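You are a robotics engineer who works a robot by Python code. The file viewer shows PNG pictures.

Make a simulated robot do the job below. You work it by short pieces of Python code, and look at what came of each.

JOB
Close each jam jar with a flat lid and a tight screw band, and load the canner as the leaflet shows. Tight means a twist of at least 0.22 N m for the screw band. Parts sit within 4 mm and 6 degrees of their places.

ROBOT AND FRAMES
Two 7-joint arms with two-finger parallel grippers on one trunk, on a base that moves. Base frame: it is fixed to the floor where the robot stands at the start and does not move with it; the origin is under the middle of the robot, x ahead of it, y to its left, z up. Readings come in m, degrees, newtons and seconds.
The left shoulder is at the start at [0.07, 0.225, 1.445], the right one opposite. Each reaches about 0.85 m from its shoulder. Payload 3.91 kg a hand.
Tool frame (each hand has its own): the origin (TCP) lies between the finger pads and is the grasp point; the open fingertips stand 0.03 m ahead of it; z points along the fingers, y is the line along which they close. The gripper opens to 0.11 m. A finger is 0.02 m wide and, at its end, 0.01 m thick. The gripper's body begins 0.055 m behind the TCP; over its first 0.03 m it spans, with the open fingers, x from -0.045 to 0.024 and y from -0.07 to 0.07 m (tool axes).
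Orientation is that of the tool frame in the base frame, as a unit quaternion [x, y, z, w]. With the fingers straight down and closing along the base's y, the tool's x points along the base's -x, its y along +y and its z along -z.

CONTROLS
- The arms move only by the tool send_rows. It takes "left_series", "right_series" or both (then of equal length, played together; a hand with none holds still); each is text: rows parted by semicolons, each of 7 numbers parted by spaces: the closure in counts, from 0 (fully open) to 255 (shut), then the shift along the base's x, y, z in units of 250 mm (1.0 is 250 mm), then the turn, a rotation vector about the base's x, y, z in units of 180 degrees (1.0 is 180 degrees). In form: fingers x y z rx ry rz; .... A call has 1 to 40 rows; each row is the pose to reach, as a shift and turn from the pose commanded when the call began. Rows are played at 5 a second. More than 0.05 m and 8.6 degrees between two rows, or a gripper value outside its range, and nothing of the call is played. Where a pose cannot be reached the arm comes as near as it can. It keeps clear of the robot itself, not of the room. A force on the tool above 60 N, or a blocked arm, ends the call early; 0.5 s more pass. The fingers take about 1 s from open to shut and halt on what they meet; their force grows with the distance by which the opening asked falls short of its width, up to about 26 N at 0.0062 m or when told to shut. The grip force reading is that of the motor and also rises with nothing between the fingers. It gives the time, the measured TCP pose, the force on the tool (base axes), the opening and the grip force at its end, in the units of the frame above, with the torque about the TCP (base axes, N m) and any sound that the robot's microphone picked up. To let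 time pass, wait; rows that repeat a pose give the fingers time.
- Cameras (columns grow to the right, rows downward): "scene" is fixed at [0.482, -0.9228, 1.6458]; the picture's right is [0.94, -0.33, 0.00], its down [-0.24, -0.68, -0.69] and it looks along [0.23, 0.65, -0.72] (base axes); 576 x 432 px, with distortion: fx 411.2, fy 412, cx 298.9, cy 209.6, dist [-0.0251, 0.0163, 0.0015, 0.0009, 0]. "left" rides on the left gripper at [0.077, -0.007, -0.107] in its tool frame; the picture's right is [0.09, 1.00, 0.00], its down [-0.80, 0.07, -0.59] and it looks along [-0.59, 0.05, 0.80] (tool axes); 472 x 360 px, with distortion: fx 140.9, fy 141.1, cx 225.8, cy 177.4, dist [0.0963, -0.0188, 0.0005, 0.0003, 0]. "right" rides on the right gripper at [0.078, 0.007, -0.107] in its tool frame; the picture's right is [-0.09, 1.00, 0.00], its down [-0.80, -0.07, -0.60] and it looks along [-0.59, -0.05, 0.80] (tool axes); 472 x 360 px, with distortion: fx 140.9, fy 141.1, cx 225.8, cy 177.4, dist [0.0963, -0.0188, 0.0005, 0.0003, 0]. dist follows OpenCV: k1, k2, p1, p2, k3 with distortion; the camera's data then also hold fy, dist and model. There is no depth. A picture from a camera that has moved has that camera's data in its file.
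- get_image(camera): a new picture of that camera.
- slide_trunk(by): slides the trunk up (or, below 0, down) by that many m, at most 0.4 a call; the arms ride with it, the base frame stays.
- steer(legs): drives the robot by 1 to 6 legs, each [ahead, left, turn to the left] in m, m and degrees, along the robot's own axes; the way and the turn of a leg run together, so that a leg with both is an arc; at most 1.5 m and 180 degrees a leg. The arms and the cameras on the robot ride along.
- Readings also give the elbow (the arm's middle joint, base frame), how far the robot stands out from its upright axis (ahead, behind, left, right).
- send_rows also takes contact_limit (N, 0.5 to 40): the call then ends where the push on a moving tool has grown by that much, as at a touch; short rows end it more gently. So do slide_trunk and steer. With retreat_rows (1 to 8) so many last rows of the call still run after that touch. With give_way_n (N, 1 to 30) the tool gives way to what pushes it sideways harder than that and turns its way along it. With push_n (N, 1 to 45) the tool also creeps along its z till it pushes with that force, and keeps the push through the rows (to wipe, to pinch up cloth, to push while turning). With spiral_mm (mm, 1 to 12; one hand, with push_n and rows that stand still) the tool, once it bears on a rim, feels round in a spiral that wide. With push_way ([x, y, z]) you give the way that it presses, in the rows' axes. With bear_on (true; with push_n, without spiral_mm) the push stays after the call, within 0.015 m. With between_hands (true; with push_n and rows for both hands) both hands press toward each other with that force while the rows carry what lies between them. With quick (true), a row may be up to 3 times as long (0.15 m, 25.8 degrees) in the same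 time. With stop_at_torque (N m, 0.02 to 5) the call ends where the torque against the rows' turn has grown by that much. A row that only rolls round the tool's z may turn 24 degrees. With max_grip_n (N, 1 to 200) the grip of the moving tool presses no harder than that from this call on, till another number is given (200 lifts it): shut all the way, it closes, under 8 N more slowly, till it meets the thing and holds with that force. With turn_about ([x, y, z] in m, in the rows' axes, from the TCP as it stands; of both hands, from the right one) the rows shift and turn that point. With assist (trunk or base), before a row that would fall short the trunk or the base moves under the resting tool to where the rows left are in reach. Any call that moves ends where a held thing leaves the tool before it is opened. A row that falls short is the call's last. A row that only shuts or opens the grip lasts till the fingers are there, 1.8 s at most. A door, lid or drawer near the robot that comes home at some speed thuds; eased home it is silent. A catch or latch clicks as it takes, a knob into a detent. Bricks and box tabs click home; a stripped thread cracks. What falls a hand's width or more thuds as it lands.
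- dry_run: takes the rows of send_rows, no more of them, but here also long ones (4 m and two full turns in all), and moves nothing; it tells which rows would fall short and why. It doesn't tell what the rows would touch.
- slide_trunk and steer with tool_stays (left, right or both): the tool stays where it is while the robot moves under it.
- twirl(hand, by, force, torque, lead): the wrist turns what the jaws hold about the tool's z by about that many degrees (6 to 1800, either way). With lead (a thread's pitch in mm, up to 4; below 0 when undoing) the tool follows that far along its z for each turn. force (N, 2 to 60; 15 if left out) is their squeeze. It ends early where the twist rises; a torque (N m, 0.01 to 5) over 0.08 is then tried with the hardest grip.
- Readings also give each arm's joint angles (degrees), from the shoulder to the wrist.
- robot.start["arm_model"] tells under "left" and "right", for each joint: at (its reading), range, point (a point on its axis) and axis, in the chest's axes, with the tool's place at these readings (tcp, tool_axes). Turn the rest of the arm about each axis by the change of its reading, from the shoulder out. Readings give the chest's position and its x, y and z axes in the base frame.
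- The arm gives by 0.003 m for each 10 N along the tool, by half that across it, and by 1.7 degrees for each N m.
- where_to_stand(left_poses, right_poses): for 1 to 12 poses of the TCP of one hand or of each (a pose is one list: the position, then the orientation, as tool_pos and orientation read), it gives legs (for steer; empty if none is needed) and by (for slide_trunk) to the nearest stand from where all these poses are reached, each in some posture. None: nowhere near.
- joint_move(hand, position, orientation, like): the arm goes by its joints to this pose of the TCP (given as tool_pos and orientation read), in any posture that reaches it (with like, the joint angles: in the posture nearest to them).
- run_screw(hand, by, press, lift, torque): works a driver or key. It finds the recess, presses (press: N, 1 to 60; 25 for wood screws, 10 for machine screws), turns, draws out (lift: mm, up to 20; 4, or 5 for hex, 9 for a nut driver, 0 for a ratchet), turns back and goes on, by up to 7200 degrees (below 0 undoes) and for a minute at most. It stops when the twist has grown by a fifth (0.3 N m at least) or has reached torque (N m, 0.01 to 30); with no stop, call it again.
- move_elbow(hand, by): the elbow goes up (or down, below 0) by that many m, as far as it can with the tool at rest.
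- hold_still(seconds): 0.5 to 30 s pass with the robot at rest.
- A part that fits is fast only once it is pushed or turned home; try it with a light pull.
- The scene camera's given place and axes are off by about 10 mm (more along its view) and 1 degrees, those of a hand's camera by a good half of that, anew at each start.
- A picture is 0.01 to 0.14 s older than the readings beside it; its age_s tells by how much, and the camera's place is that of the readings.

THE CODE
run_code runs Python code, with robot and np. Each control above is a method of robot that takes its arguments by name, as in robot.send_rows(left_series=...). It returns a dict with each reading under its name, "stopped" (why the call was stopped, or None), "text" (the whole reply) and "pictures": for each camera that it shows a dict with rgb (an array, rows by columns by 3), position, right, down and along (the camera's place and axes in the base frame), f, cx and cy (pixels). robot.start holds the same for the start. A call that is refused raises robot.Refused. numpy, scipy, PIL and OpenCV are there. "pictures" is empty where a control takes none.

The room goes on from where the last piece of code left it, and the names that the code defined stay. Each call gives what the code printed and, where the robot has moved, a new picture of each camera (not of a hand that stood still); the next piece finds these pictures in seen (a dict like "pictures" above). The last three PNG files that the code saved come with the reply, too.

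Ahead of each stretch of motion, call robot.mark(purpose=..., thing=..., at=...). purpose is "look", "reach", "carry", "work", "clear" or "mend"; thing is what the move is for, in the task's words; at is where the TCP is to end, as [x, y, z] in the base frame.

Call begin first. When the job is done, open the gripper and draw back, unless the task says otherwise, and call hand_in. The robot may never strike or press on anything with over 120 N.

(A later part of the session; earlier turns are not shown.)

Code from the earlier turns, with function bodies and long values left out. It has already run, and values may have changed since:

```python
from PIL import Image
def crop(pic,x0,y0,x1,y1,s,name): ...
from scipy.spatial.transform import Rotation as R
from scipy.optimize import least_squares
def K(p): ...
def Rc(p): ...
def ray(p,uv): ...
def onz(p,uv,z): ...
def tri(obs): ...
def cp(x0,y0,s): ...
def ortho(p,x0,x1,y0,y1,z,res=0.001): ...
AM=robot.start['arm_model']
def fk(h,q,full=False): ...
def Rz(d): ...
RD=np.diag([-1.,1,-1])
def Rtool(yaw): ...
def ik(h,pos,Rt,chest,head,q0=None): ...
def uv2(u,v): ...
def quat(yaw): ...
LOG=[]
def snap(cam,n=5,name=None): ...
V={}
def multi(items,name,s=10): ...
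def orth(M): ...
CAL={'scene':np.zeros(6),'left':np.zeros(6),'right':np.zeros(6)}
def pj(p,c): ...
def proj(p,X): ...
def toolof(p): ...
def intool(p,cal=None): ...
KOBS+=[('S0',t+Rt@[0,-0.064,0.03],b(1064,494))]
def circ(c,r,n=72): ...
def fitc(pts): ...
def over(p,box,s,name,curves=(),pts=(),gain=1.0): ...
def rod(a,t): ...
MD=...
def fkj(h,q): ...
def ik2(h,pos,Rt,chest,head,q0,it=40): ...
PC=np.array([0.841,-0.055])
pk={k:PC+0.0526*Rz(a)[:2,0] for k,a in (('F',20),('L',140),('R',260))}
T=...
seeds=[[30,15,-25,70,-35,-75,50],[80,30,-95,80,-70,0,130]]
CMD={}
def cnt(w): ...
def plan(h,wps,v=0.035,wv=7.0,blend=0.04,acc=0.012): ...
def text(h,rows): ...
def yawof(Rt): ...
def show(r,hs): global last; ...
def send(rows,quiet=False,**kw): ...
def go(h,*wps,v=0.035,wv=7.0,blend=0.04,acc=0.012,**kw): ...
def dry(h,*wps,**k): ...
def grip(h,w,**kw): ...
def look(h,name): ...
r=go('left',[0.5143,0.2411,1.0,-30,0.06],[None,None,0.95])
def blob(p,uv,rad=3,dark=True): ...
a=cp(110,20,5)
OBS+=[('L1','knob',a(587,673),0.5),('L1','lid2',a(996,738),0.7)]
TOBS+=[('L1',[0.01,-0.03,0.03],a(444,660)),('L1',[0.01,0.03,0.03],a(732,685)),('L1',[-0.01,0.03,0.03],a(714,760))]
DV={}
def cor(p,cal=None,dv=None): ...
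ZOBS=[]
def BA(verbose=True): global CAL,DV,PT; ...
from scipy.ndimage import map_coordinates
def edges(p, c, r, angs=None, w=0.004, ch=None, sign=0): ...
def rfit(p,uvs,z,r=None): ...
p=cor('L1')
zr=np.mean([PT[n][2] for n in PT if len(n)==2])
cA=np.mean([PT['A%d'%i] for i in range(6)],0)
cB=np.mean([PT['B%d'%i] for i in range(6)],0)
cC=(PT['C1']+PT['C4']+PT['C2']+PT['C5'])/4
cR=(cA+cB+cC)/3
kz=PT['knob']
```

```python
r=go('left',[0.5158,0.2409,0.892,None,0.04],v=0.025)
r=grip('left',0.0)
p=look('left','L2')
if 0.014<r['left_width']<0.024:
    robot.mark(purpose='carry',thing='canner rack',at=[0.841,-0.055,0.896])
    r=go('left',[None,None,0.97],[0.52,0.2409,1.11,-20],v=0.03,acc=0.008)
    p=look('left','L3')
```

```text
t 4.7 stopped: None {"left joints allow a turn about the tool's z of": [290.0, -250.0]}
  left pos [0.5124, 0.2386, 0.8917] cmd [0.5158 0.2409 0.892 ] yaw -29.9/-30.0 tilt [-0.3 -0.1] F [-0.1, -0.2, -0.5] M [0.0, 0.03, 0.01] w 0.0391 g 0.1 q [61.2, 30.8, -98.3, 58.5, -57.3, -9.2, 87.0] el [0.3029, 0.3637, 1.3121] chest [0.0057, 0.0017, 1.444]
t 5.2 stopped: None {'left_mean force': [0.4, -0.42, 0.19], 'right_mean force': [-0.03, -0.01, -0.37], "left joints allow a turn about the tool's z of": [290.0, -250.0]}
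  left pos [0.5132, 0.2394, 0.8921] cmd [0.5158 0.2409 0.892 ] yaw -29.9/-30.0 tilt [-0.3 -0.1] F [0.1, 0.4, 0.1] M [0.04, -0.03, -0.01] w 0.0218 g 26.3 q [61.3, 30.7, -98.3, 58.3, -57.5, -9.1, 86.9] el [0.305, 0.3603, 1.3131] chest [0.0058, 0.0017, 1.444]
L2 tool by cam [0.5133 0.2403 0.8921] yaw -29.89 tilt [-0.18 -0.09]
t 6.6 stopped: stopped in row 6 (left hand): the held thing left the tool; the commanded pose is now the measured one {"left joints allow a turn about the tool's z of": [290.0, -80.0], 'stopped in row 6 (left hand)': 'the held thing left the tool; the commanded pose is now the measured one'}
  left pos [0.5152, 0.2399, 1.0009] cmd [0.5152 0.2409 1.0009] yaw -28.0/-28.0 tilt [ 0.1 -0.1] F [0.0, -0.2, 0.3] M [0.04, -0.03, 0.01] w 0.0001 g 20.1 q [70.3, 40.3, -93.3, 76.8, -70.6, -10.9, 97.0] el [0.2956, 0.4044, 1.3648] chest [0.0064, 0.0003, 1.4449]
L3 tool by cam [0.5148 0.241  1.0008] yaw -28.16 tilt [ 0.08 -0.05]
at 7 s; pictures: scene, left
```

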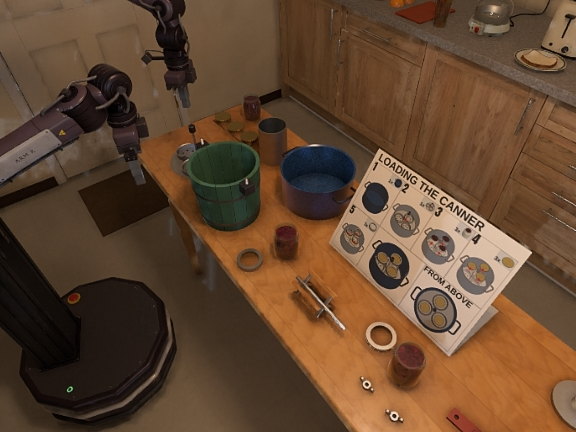

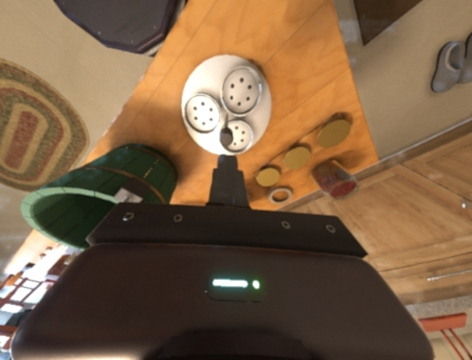

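```python
print(r['text']);print(LOG[-2][1]['text'])
over(cor('L2'),(150,10,310,220),5,'a.png',pts=[PT[n] for n in PT if n!='band1'],gain=1.2)
over(cor('L3'),(170,45,370,215),6,'b.png',pts=[PT[n] for n in PT if n!='band1'],gain=1)
multi([(V['R0'],(362,158,402,198)),(V['L1'],(208,130,248,170)),(V['L0'],(144,116,184,156))],'c.png',12)
im=np.asarray(Image.open('c.png'))/255.;Image.fromarray((255*im**0.6).astype(np.uint8)).save('c.png')
```

```text
time: 6.6
left_tool_pos: [0.5152, 0.2399, 1.0009]
left_orientation: [0.242, 0.97, -0.001, 0.001]
left_wrist_force: [0.0, -0.2, 0.3]
left_ft_torque: [0.04, -0.03, 0.01]
left_width: 0.0001
left_gripper_force: 20.1
left_joint angles: [70.3, 40.3, -93.3, 76.8, -70.6, -10.9, 97.0]
left_elbow: [0.2956, 0.4044, 1.3648]
right_tool_pos: [0.3638, -0.0891, 1.0552]
right_orientation: [0.0, 1.0, 0.0, -0.001]
right_wrist_force: [0.5, -0.2, 0.1]
right_ft_torque: [0.02, 0.0, 0.03]
right_width: 0.11
right_gripper_force: 0.0
right_joint angles: [-9.3, -0.4, -20.4, 117.8, -11.2, -109.5, 30.7]
right_elbow: [0.0413, -0.216, 1.1461]
left joints allow a turn about the tool's z of: [290.0, -80.0]
trunk travel left (down, up): [-0.941, -0.001]
robot x, y, heading: [0.0002, -0.0036, -0.1]
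stands out: [0.579, 0.265, 0.474, 0.283]
chest position: [0.0064, 0.0003, 1.4449]
chest axes: [[1.0, 0.0, -0.0031], [0.0, 1.0, -0.0009], [0.0031, 0.0009, 1.0]]
stopped in row 6 (left hand): the held thing left the tool; the commanded pose is now the measured one
time: 5.2
left_tool_pos: [0.5132, 0.2394, 0.8921]
left_orientation: [0.258, 0.966, -0.001, -0.002]
left_wrist_force: [0.1, 0.4, 0.1]
left_mean force: [0.4, -0.42, 0.19]
left_ft_torque: [0.04, -0.03, -0.01]
left_width: 0.0218
left_gripper_force: 26.3
left_joint angles: [61.3, 30.7, -98.3, 58.3, -57.5, -9.1, 86.9]
left_elbow: [0.305, 0.3603, 1.3131]
right_tool_pos: [0.3642, -0.0893, 1.0552]
right_orientation: [0.0, 1.0, 0.0, -0.001]
right_wrist_force: [-0.4, -0.2, 0.0]
right_mean force: [-0.03, -0.01, -0.37]
right_ft_torque: [0.02, 0.0, 0.01]
right_width: 0.11
right_gripper_force: 0.1
right_joint angles: [-9.3, -0.5, -20.4, 118.0, -11.2, -109.8, 30.6]
right_elbow: [0.0409, -0.2132, 1.1447]
left joints allow a turn about the tool's z of: [290.0, -250.0]
trunk travel left (down, up): [-0.94, 0.0]
robot x, y, heading: [0.0002, -0.0036, -0.1]
stands out: [0.573, 0.265, 0.432, 0.283]
chest position: [0.0058, 0.0017, 1.444]
chest axes: [[1.0, 0.0, -0.0036], [0.0, 1.0, -0.0008], [0.0036, 0.0008, 1.0]]
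at 7 s; pictures: a.png, b.png, c.png
```

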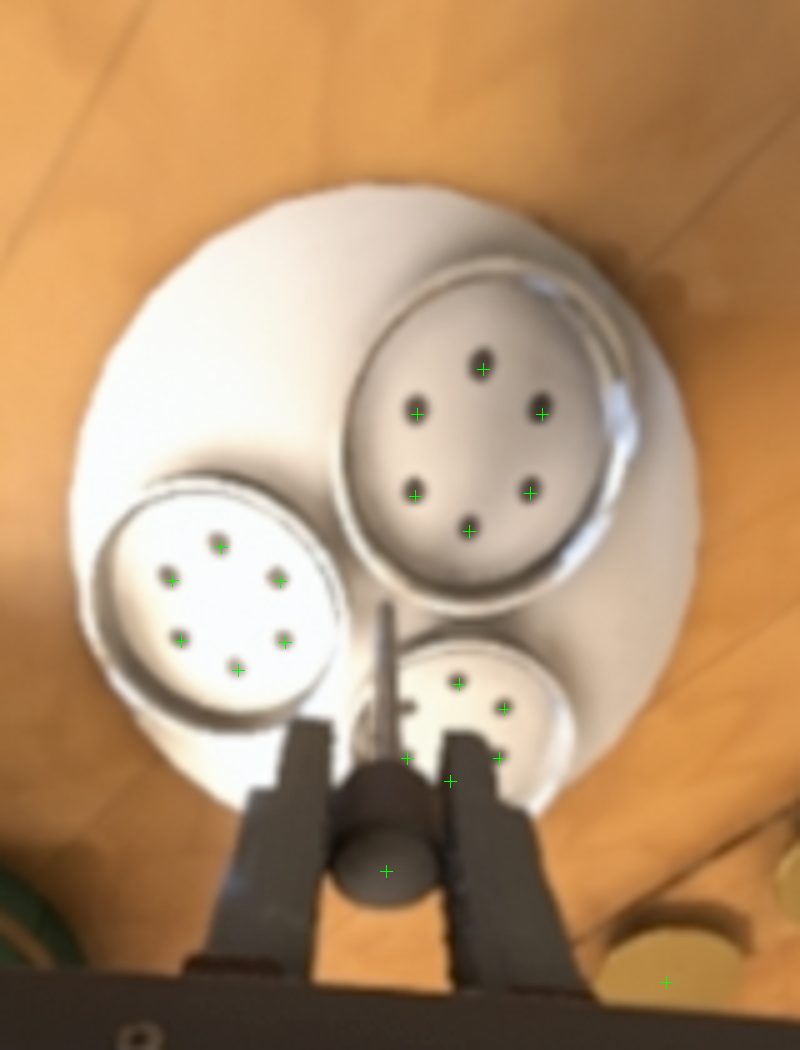

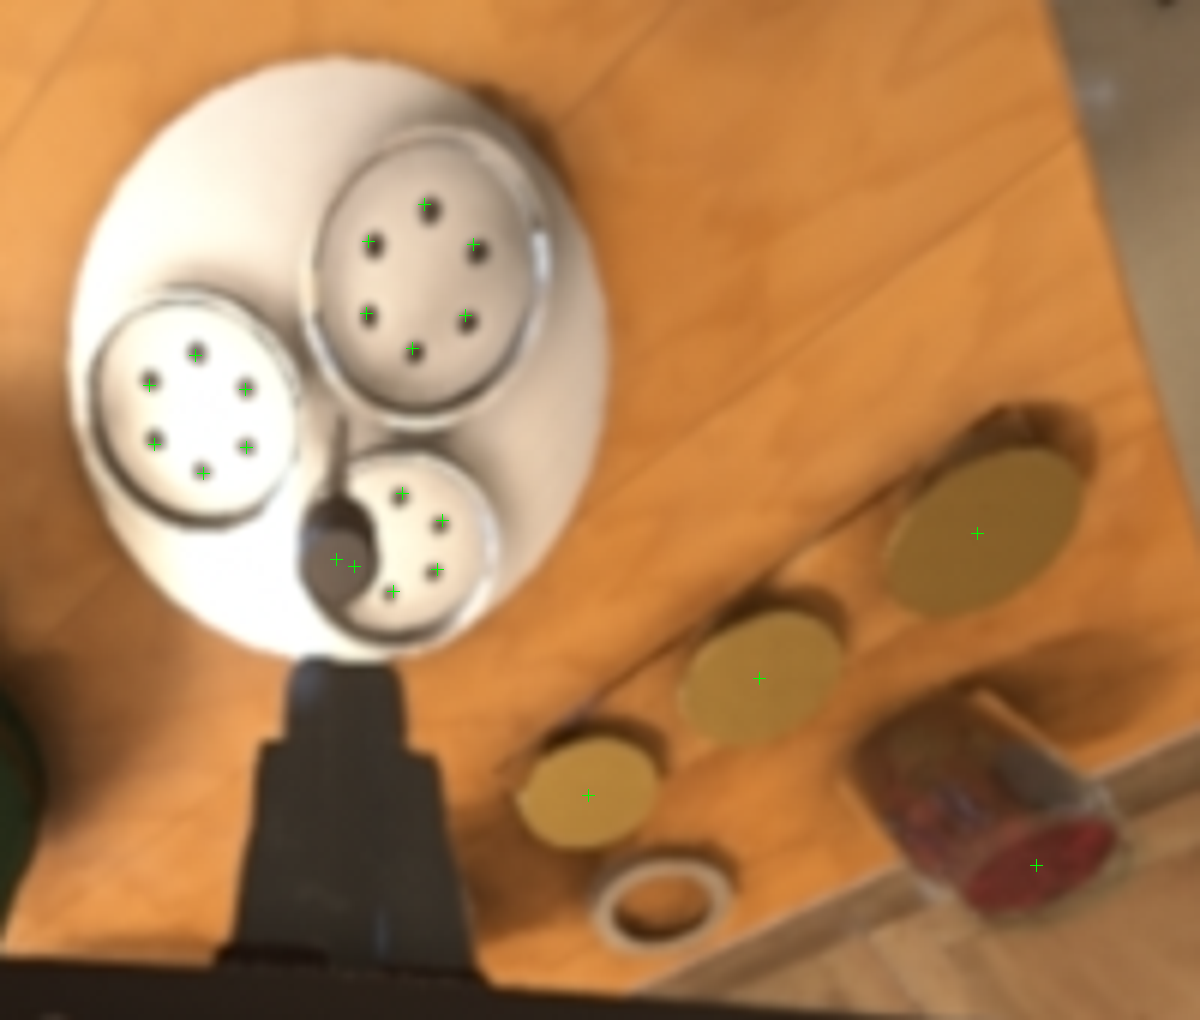

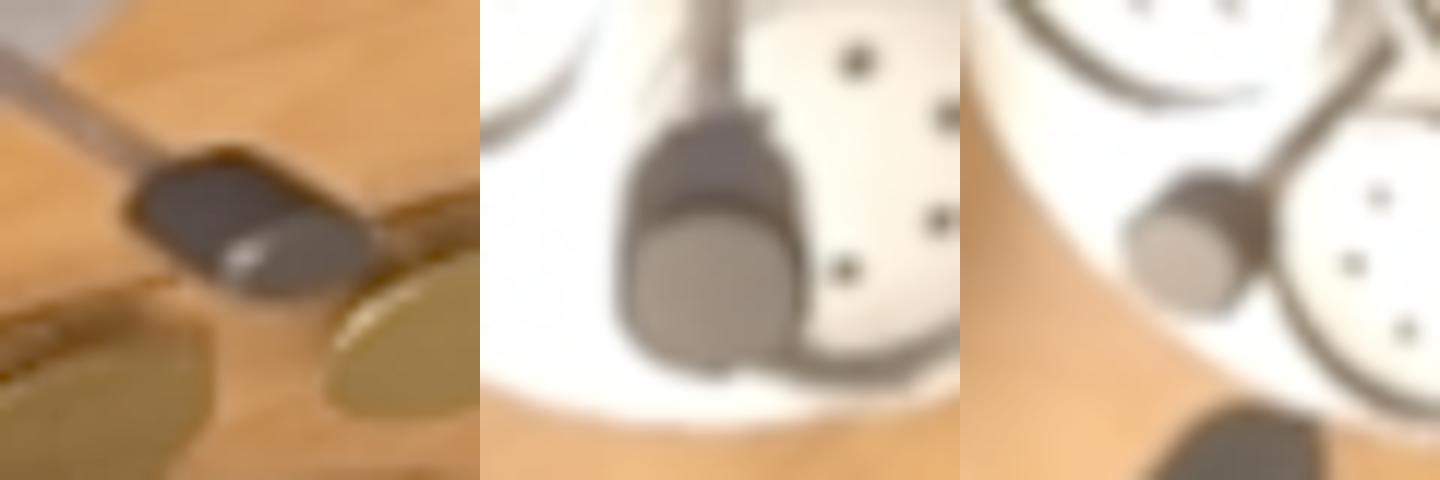

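```python
CMD['left']['p']=np.array([0.515,0.2405,1.0009]);CMD['left']['yaw']=-28.1
robot.mark(purpose='mend',thing='canner rack',at=[0.5165,0.2405,0.887])
r=go('left',[0.5165,0.2405,0.985,-29,0.045],[None,None,0.93,-30],[None,None,0.887],v=0.022,acc=0.008)
def grip(h,w,n=3,**kw):
    c=CMD[h];return send({h:np.array([np.r_[c['p'],c['yaw'],w]]*n)},**kw)
r=grip('left',0.0,4)
p=look('left','L4')
r=go('left',[None,None,0.897],v=0.003,acc=0.002)
p=look('left','L5')
multi([(V['L4'],(160,30,300,210)),(V['L5'],(160,30,300,210))],'a.png',5)
```

```text
t 8.5 stopped: None {"left joints allow a turn about the tool's z of": [290.0, -250.0]}
  left pos [0.5167, 0.2396, 0.8871] cmd [0.5165 0.2405 0.887 ] yaw -29.8/-30.0 tilt [-0.2 -0.2] F [0.2, -0.3, 0.5] M [0.01, -0.03, 0.02] w 0.0449 g 0.0 q [60.1, 30.0, -96.8, 56.3, -57.3, -9.5, 85.2] el [0.3027, 0.3608, 1.31] chest [0.0048, 0.0025, 1.4448]
t 10.1 stopped: None {'left_mean force': [-0.05, -0.06, -0.12], 'right_mean force': [0.21, 0.09, -0.04], "left joints allow a turn about the tool's z of": [290.0, -250.0]}
  left pos [0.5182, 0.2397, 0.8887] cmd [0.5165 0.2405 0.887 ] yaw -29.8/-30.0 tilt [-0.3 -0.2] F [0.7, 0.6, 0.8] M [0.02, -0.02, 0.01] w 0.0215 g 26.0 q [60.1, 29.8, -96.7, 56.0, -57.4, -9.3, 85.1] el [0.3037, 0.3591, 1.3099] chest [0.005, 0.0027, 1.4448]
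L4 tool by cam [0.518  0.2414 0.8874] yaw -29.81 tilt [-0.16 -0.31]
t 11.4 stopped: None {"left joints allow a turn about the tool's z of": [290.0, -250.0]}
  left pos [0.5161, 0.2384, 0.8979] cmd [0.5165 0.2405 0.897 ] yaw -29.8/-30.0 tilt [-0.3 -0.2] F [-0.2, -0.2, -1.9] M [0.03, -0.01, 0.01] w 0.0215 g 25.7 q [60.8, 30.9, -96.1, 58.1, -58.6, -9.8, 85.9] el [0.3061, 0.3616, 1.3149] chest [0.0051, 0.0027, 1.4448]
L5 tool by cam [0.5173 0.2413 0.8986] yaw -29.82 tilt [-0.23 -0.25]
at 11 s; pictures: scene, left, a.png
```

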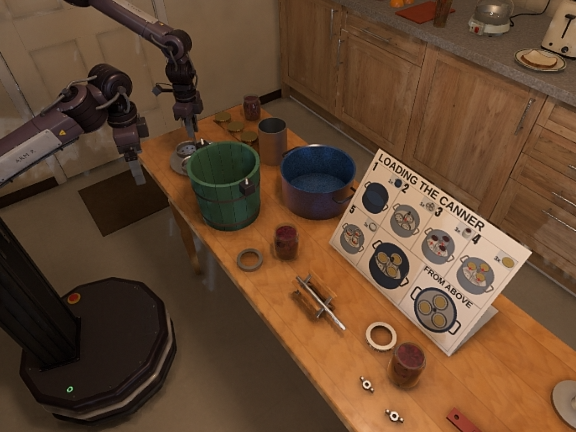

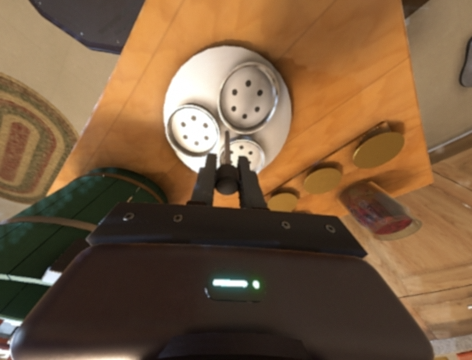

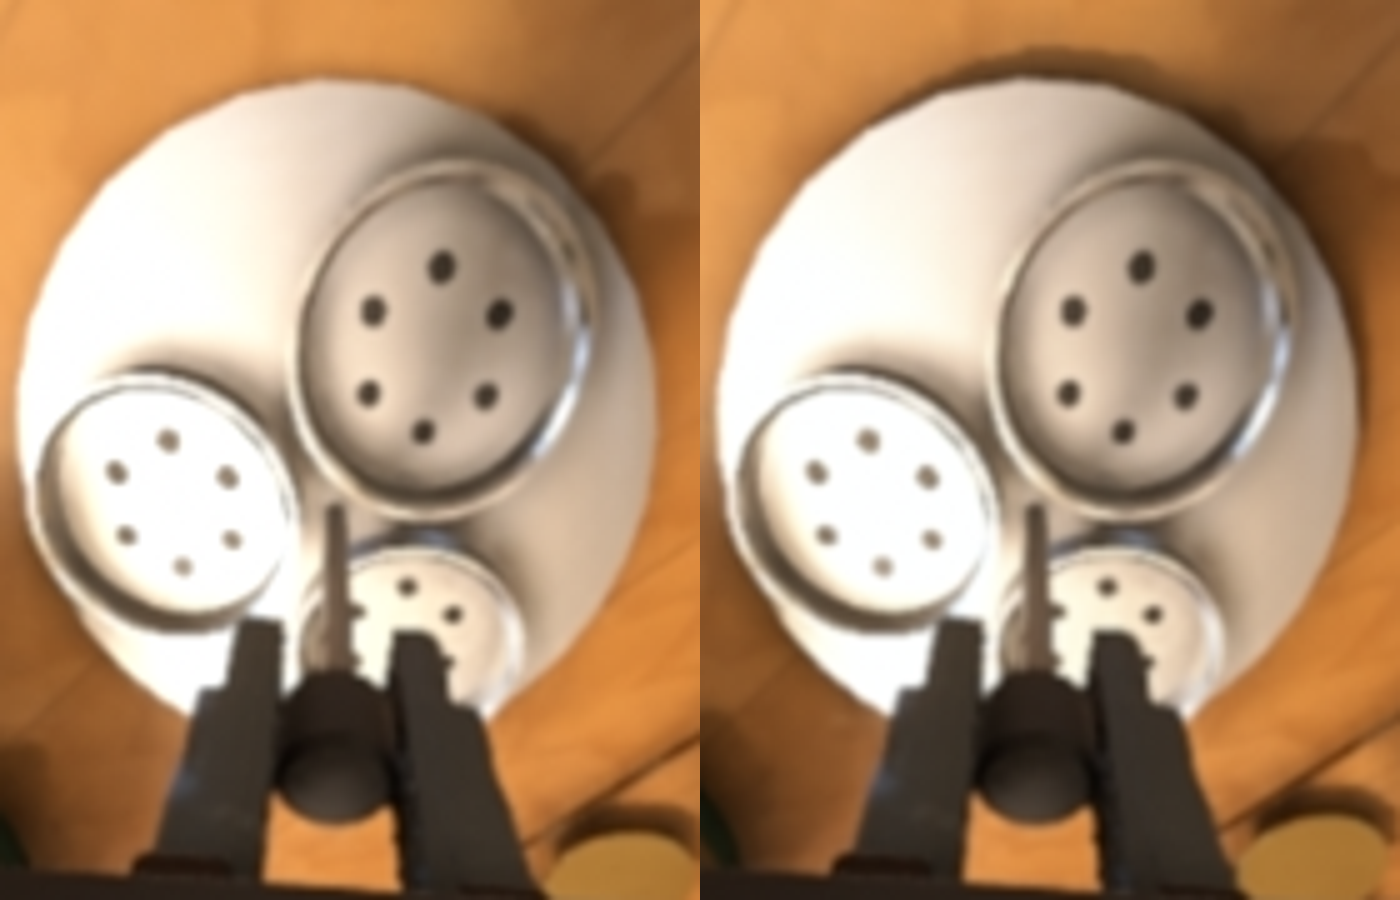

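```python
# rack model: hole places in the rack's own frame
Rk=Rz(-5.15);HM={n:Rk@(PT[n]-cR) for n in PT if len(n)==2}
HM={n:np.r_[v[:2],0] for n,v in HM.items()}
def rackpose(p,c0,yaw0,names,flip=False,rad=3,free=True):
    F=RD if flip else np.eye(3)
    X=np.array([HM[n] for n in names]);x=np.r_[c0,0,0,yaw0]
    def W(x): return x[:3]+X@(F@R.from_euler('xyz',x[3:],degrees=True).as_matrix()).T
    for it in range(2):
        uv=np.array([blob(p,u,rad) for u in proj(p,W(x))])
        s=least_squares(lambda x:np.r_[(proj(p,W(x))-uv).ravel(),(0 if free else 1)*np.r_[(x[2]-c0[2])*1e5,x[3:5]*100]],x,x_scale=[.001]*3+[1]*3,loss='soft_l1',f_scale=0.3);x=s.x
    return x,np.sqrt(np.mean(s.fun**2)),uv
vis=[n for n in HM if n[0] in 'AB']+['C1','C2']
for k in ('L4','L5'): print(k,rackpose(intool(k),[0,0,0.1285],33,vis,True,4)[:2])
robot.mark(purpose='carry',thing='canner rack',at=[0.841,-0.055,0.891])
r=go('left',[None,None,0.97],[0.52,0.2405,1.10,-20],v=0.02,acc=0.004)
p=look('left','L6');print(rackpose(intool('L6'),[0,0,0.1285],33,vis,True,4)[:2])
```

```text
L4 (array([-0.0006,  0.0006,  0.129 , -0.1194, -0.2828, 33.4039]), np.float64(0.0864287108144817))
L5 (array([-0.0006,  0.0006,  0.129 , -0.0766, -0.3111, 33.4128]), np.float64(0.086032235379892))
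t 14.8 stopped: None {"left joints allow a turn about the tool's z of": [300.0, -60.0]}
  left pos [0.5212, 0.24, 1.1006] cmd [0.52   0.2405 1.1   ] yaw -19.8/-20.0 tilt [-0.1 -0.1] F [-0.2, -0.5, -2.6] M [-0.01, 0.02, -0.01] w 0.0215 g 25.4 q [89.4, 43.0, -103.8, 86.8, -75.7, 0.3, 114.1] el [0.3031, 0.4154, 1.437] chest [0.0051, 0.0028, 1.4448]
L6 tool by cam [0.5208 0.2412 1.1005] yaw -19.92 tilt [-0.26 -0.05]
(array([-0.0006,  0.0006,  0.1287,  0.4095, -0.0636, 33.4322]), np.float64(0.08799404075530208))
at 15 s; pictures: scene, left
```

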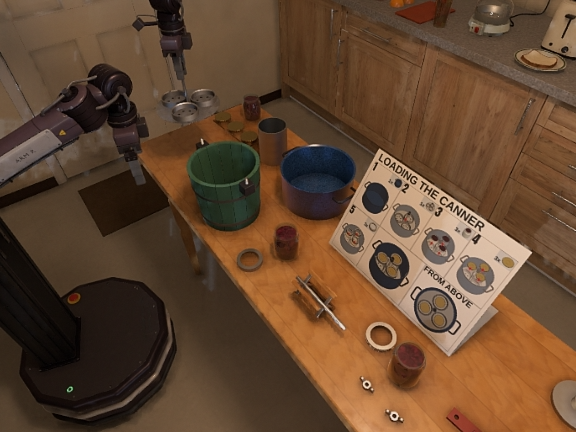

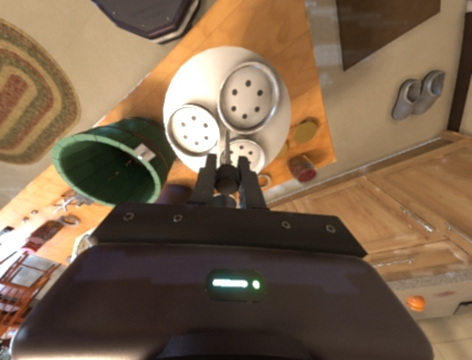

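```python
snap('scene',name='S1')
def rackW(k,x):
    t,Rt=toolof(k);t=(t+np.array(V[k]['read'][0]))/2
    M=RD@R.from_euler('xyz',x[3:],degrees=True).as_matrix()
    return {n:t+Rt@(x[:3]+M@HM[n]) for n in HM},t+Rt@x[:3]
x6=rackpose(intool('L6'),[0,0,0.1285],33,vis,True,4)[0];W6,c6=rackW('L6',x6)
over(cor('S1'),(150,65,230,135),14,'a.png',curves=[circ(c6,0.0992)],pts=W6.values(),gain=1.2)
T=[t for t in T if t[0] not in ('rack','potup')]+[('potup','left',[*PC,1.04],-13),('lL','left',[*pk['L'],0.88],-40),('lL+','left',[*pk['L'],0.865],10),('lL-','left',[*pk['L'],0.865],-90),('rF','right',[*pk['F'],0.865],20)]
for c,hd in [(np.array([0.38,-0.13,1.38]),0),(np.array([0.40,-0.13,1.40]),0)]:
    print(c,hd)
    for n,h,p,y in T:
        rs=[ik2(h,p,Rtool(y),c,hd,s) for s in seeds]
        print('  %-7s'%n,' | '.join('%s e%.0f m%.0f z%.2f'%(np.round(q).astype(int),e,mg,el[2]) for q,e,mg,el in rs))
print(proj(cor('S1'),[[x,y,z] for z in (0.75,0.95,1.05) for x,y in ((0,0.05),(0.05,0.05),(0.1,0.05))]))
```

```text
[ 0.38 -0.13  1.38] 0
  F       [ 20  -1 -14  66 -36 -84  69] e0 m22 z1.11 | [ 61  15 -89  55 -67 -19 146] e0 m17 z1.24
  F+      [ 16  -4 -15  69  -7 -86  92] e0 m19 z1.10 | [ 28   4 -21  57 -63 -76 149] e0 m21 z1.13
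  F-      [ 24   1 -16  61 -54 -80  38] e0 m24 z1.12 | [  68   14 -105   58  -62   -8  105] e0 m22 z1.27
  Fup     [  18   -8  -11   91  -10 -110   43] e0 m5 z1.11 | [  89   22 -107   81  -73    2  170] e0 m2 z1.37
  lR      [ 16  -4 -20  72 -56 -88  17] e0 m19 z1.10 | [  71    9 -109   70  -63  -10   91] e0 m21 z1.28
  lR2     [ 10  -5 -24  79 -18 -90  83] e0 m18 z1.09 | [ 45  10 -66  64 -79 -44 169] e0 m3 z1.18
  jar3    [  9  27  40  55 -57 -73  31] e0 m27 z1.13 | [ 54  67 -97  59 -48   8 106] e0 m36 z1.30
  band3   [  7  16  24  61 -35 -70  67] e0 m39 z1.10 | [ 40  52 -76  56 -51  -9 147] e0 m25 z1.23
  lid3    [ -5  18  54  64 -46 -70  60] e0 m38 z1.10 | [ 30  75 -87  67 -33   7 155] e0 m17 z1.30
  jar1    [-16  11 -16 104 -50 -83  49] e0 m32 z1.09 | [  53   36 -102  103  -61  -36  130] e0 m23 z1.23
  band1   [-13  35 -49 103 -28 -66  63] e0 m41 z1.13 | [  35   38 -103  102  -44  -49  117] e0 m40 z1.17
  band1up [-35  11 -15 127 -49 -91  48] e0 m17 z1.13 | [  62   36 -112  125  -70  -40  156] e0 m14 z1.26
  jar2    [ 15  28  27  53 -59 -71  23] e0 m25 z1.13 | [ 59  59 -99  56 -51   6  90] e0 m33 z1.29
  jar2up  [  -7   -6   21  119  -10 -111  -12] e0 m4 z1.08 | [  83   72 -106  114  -70  -11  131] e0 m14 z1.36
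  R+      [ 36  -1 -47  55 -72 -64 -18] e0 m12 z1.14 | [  69   -1 -112   59  -61   -7   23] e0 m22 z1.27
  R-      [ 21  -6 -30  63 -49 -82  49] e0 m17 z1.11 | [  65    0 -104   58  -65  -14  117] e0 m19 z1.25
  L+      [ 22 -13 -40  58 -35 -82  67] e0 m10 z1.12 | [ 57 -13 -92  43 -69 -26 133] e0 m10 z1.22
  L-      [ 16 -16 -42  62  10 -84 125] e0 m7 z1.11 | [ 18 -14 -40  61 -15 -84 147] e0 m9 z1.11
  Lup     [  18  -16  -42   84    2 -109   62] e0 m6 z1.11 | [ 73  -8 -87  67 -84 -18 172] e64 m0 z1.30
  potup   [  12   -6  -18  102   -4 -115   10] e3 m0 z1.09 | [  97   22 -114   95  -68    5  150] e0 m16 z1.41
  lL      [  3  -2  -7  88 -52 -92  19] e0 m21 z1.08 | [  69   27 -107   86  -62  -17  107] e0 m22 z1.28
  lL+     [  2   0 -11  87 -41 -89  62] e0 m23 z1.08 | [ 58  28 -94  82 -66 -25 150] e0 m18 z1.24
  lL-     [  6   1 -10  83 -64 -87 -17] e0 m20 z1.08 | [  69   26 -110   84  -59  -16   57] e0 m25 z1.27
  rF      [ 40 -18 -35  31 -32 -71  48] e0 m5 z1.18 | [  67  -23 -147   21  -49   32  143] e79 m0 z1.26
[ 0.4  -0.13  1.4 ] 0
  F       [ 17   0 -16  67 -36 -82  71] e0 m23 z1.12 | [ 56  16 -87  58 -66 -22 146] e0 m18 z1.24
  F+      [ 13  -3 -16  70  -7 -84  93] e0 m20 z1.11 | [ 24   5 -23  60 -59 -74 147] e0 m25 z1.14
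  F-      [ 21   3 -19  63 -52 -77  39] e0 m26 z1.13 | [  65   15 -104   60  -60  -11  105] e0 m24 z1.27
  Fup     [  14   -7  -12   93  -13 -109   45] e0 m6 z1.12 | [  85   23 -105   84  -73   -3  171] e0 m1 z1.37
  lR      [ 15  -1 -25  73 -57 -84  21] e0 m22 z1.12 | [  67   10 -108   71  -62  -14   91] e0 m22 z1.28
  lR2     [  7  -3 -26  79 -19 -87  85] e0 m20 z1.11 | [ 38  10 -60  66 -77 -51 165] e0 m7 z1.17
  jar3    [  6  28  37  55 -57 -68  33] e0 m27 z1.15 | [ 50  68 -97  59 -44   8 106] e0 m40 z1.31
  band3   [  4  16  23  60 -35 -67  67] e0 m39 z1.12 | [ 36  52 -76  56 -48  -9 147] e0 m25 z1.24
  lid3    [ -8  19  52  61 -46 -65  61] e0 m38 z1.12 | [ 25  74 -86  65 -29   7 155] e0 m17 z1.31
  jar1    [-16  18 -23 103 -48 -77  55] e0 m36 z1.12 | [  48   37 -101  102  -58  -39  126] e0 m26 z1.23
  band1   [-12  36 -55 101 -21 -63  61] e0 m43 z1.15 | [  32   37 -104   99  -37  -50  112] e0 m43 z1.19
  band1up [-33  20 -21 125 -51 -85  59] e0 m19 z1.15 | [  53   38 -108  123  -69  -46  151] e0 m15 z1.25
  jar2    [ 11  29  24  53 -58 -66  24] e0 m26 z1.15 | [ 55  60 -99  57 -48   5  91] e0 m36 z1.30
  jar2up  [ -11   -9   22  120  -12 -107  -12] e0 m8 z1.10 | [  76   74 -102  116  -68  -15  130] e0 m16 z1.37
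  R+      [ 34   1 -52  57 -69 -61 -17] e0 m15 z1.16 | [  66   -1 -112   60  -60  -11   23] e0 m22 z1.27
  R-      [ 19  -4 -34  64 -48 -79  50] e0 m19 z1.12 | [  61    1 -103   59  -64  -18  117] e0 m20 z1.25
  L+      [ 21 -12 -44  58 -35 -79  69] e0 m11 z1.13 | [ 52 -12 -90  45 -67 -31 131] e0 m11 z1.22
  L-      [ 13 -15 -44  62  10 -82 125] e0 m8 z1.13 | [ 16 -13 -43  62 -12 -82 146] e0 m10 z1.13
  Lup     [  14  -15  -43   86   -2 -107   66] e0 m8 z1.13 | [ 67  -7 -85  69 -84 -24 172] e69 m0 z1.29
  potup   [   7   -5  -18  104   -7 -113   12] e0 m2 z1.11 | [  94   23 -113   98  -68    1  151] e0 m16 z1.41
  lL      [  1   2 -11  88 -54 -87  25] e0 m25 z1.10 | [  64   28 -106   87  -60  -21  106] e0 m24 z1.28
  lL+     [ -1   3 -14  87 -40 -85  64] e0 m26 z1.10 | [ 53  29 -91  83 -65 -29 148] e0 m19 z1.24
  lL-     [  7   8 -18  82 -68 -79  -5] e0 m16 z1.11 | [  65   26 -110   84  -57  -19   56] e0 m27 z1.28
  rF      [ 37 -17 -38  33 -32 -70  50] e0 m6 z1.18 | [  65  -23 -142   21  -52   25  139] e74 m0 z1.27
[[ 34.8215 238.5337]
 [ 53.0773 234.1258]
 [ 71.0131 229.7967]
 [ -1.4329 188.3401]
 [ 19.6735 183.8335]
 [ 40.3387 179.416 ]
 [-23.5393 157.7922]
 [ -0.6168 153.2973]
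 [ 21.7689 148.8933]]
at 15 s; pictures: a.png
```

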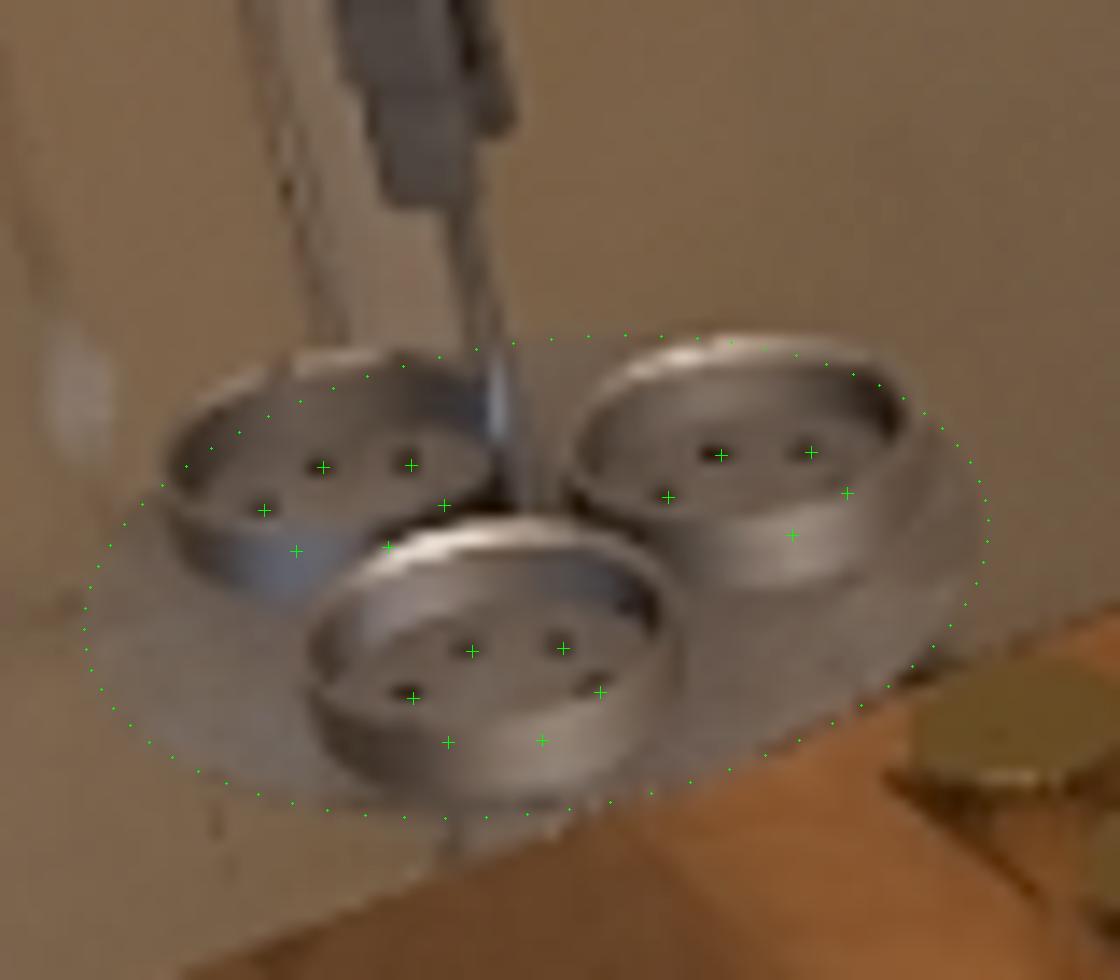

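```python
a=cp(150,65,14);s1=cor('S1')
for uv in [a(319,467),a(714,454),a(562,646)]:
    n=min(W6,key=lambda n:np.linalg.norm(proj(s1,W6[n])[0]-uv));KOBS.append(('S1',W6[n],uv))
def ride(r,r0):
    c0=np.array(r0['robot x, y, heading']);c1=np.array(r['robot x, y, heading']);dz=-(r['trunk travel left (down, up)'][1]-r0['trunk travel left (down, up)'][1])
    for h in CMD:
        c=CMD[h];c['p']=np.r_[c1[:2],dz]+Rz(c1[2]-c0[2])@(c['p']-np.r_[c0[:2],0]);c['yaw']+=c1[2]-c0[2]
    show(r,['left','right']);print(r['robot x, y, heading'],r['trunk travel left (down, up)'])
r0=last
r=robot.steer(legs=[[0.39,-0.11,0]]);ride(r,r0)
look('left','L7');look('right','R1');snap('scene',name='S2');
```

```text
t 18.0 stopped: None {}
  left pos [0.9102, 0.1282, 1.1027] cmd [0.9125 0.1349 1.1   ] yaw -20.1/-20.0 tilt [0. 0.] F [0.2, 0.0, -2.4] M [-0.02, -0.01, 0.04] w 0.0215 g 25.5 q [89.4, 43.1, -103.7, 87.0, -75.8, 0.3, 114.2] el [0.6964, 0.304, 1.4397] chest [0.3948, -0.1083, 1.4455]
  right pos [0.7537, -0.1987, 1.056] cmd [ 0.7568 -0.1942  1.0548] yaw -0.2/0.0 tilt [ 0.1 -0.1] F [-0.2, -0.9, -0.6] M [0.0, -0.01, -0.01] w 0.11 g 0.0 q [-9.5, -0.3, -20.5, 118.0, -11.2, -109.5, 30.7] el [0.4298, -0.3238, 1.1481] chest [0.3948, -0.1083, 1.4455]
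[0.3927, -0.1092, -0.1] [-0.941, -0.001]
L7 tool by cam [0.9116 0.1276 1.1027] yaw -20.11 tilt [ 0.03 -0.18]
R1 tool by cam [ 0.754  -0.2006  1.0546] yaw -0.17 tilt [-0.03 -0.17]
at 18 s; pictures: scene, right, left
```

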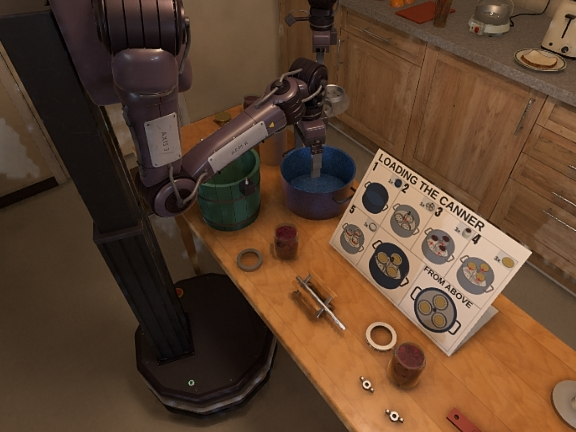

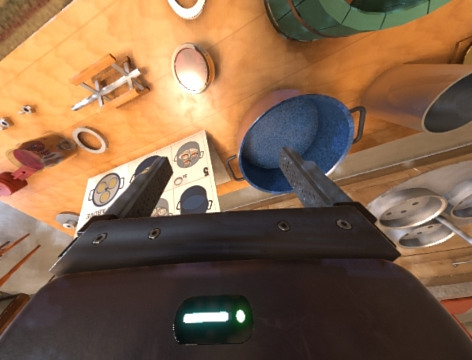

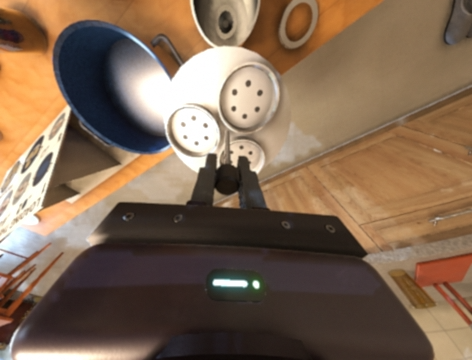

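```python
CMD['left'].update(p=np.array([0.9103,0.1281,1.1005]),yaw=-20.15);CMD['right'].update(p=np.array([0.7538,-0.2,1.055]),yaw=-0.15)
pc=[0.841,-0.056,0.865]
over(cor('R1'),(210,70,385,205),7,'a.png',curves=[circ(pc,0.112)],gain=1.2)
over(cor('L7'),(40,0,200,170),7,'b.png',curves=[circ(pc,0.112)],gain=1.3)
over(cor('R1'),(0,0,230,190),6,'c.png',gain=0.8)
```

```text
at 18 s; pictures: a.png, b.png, c.png
```

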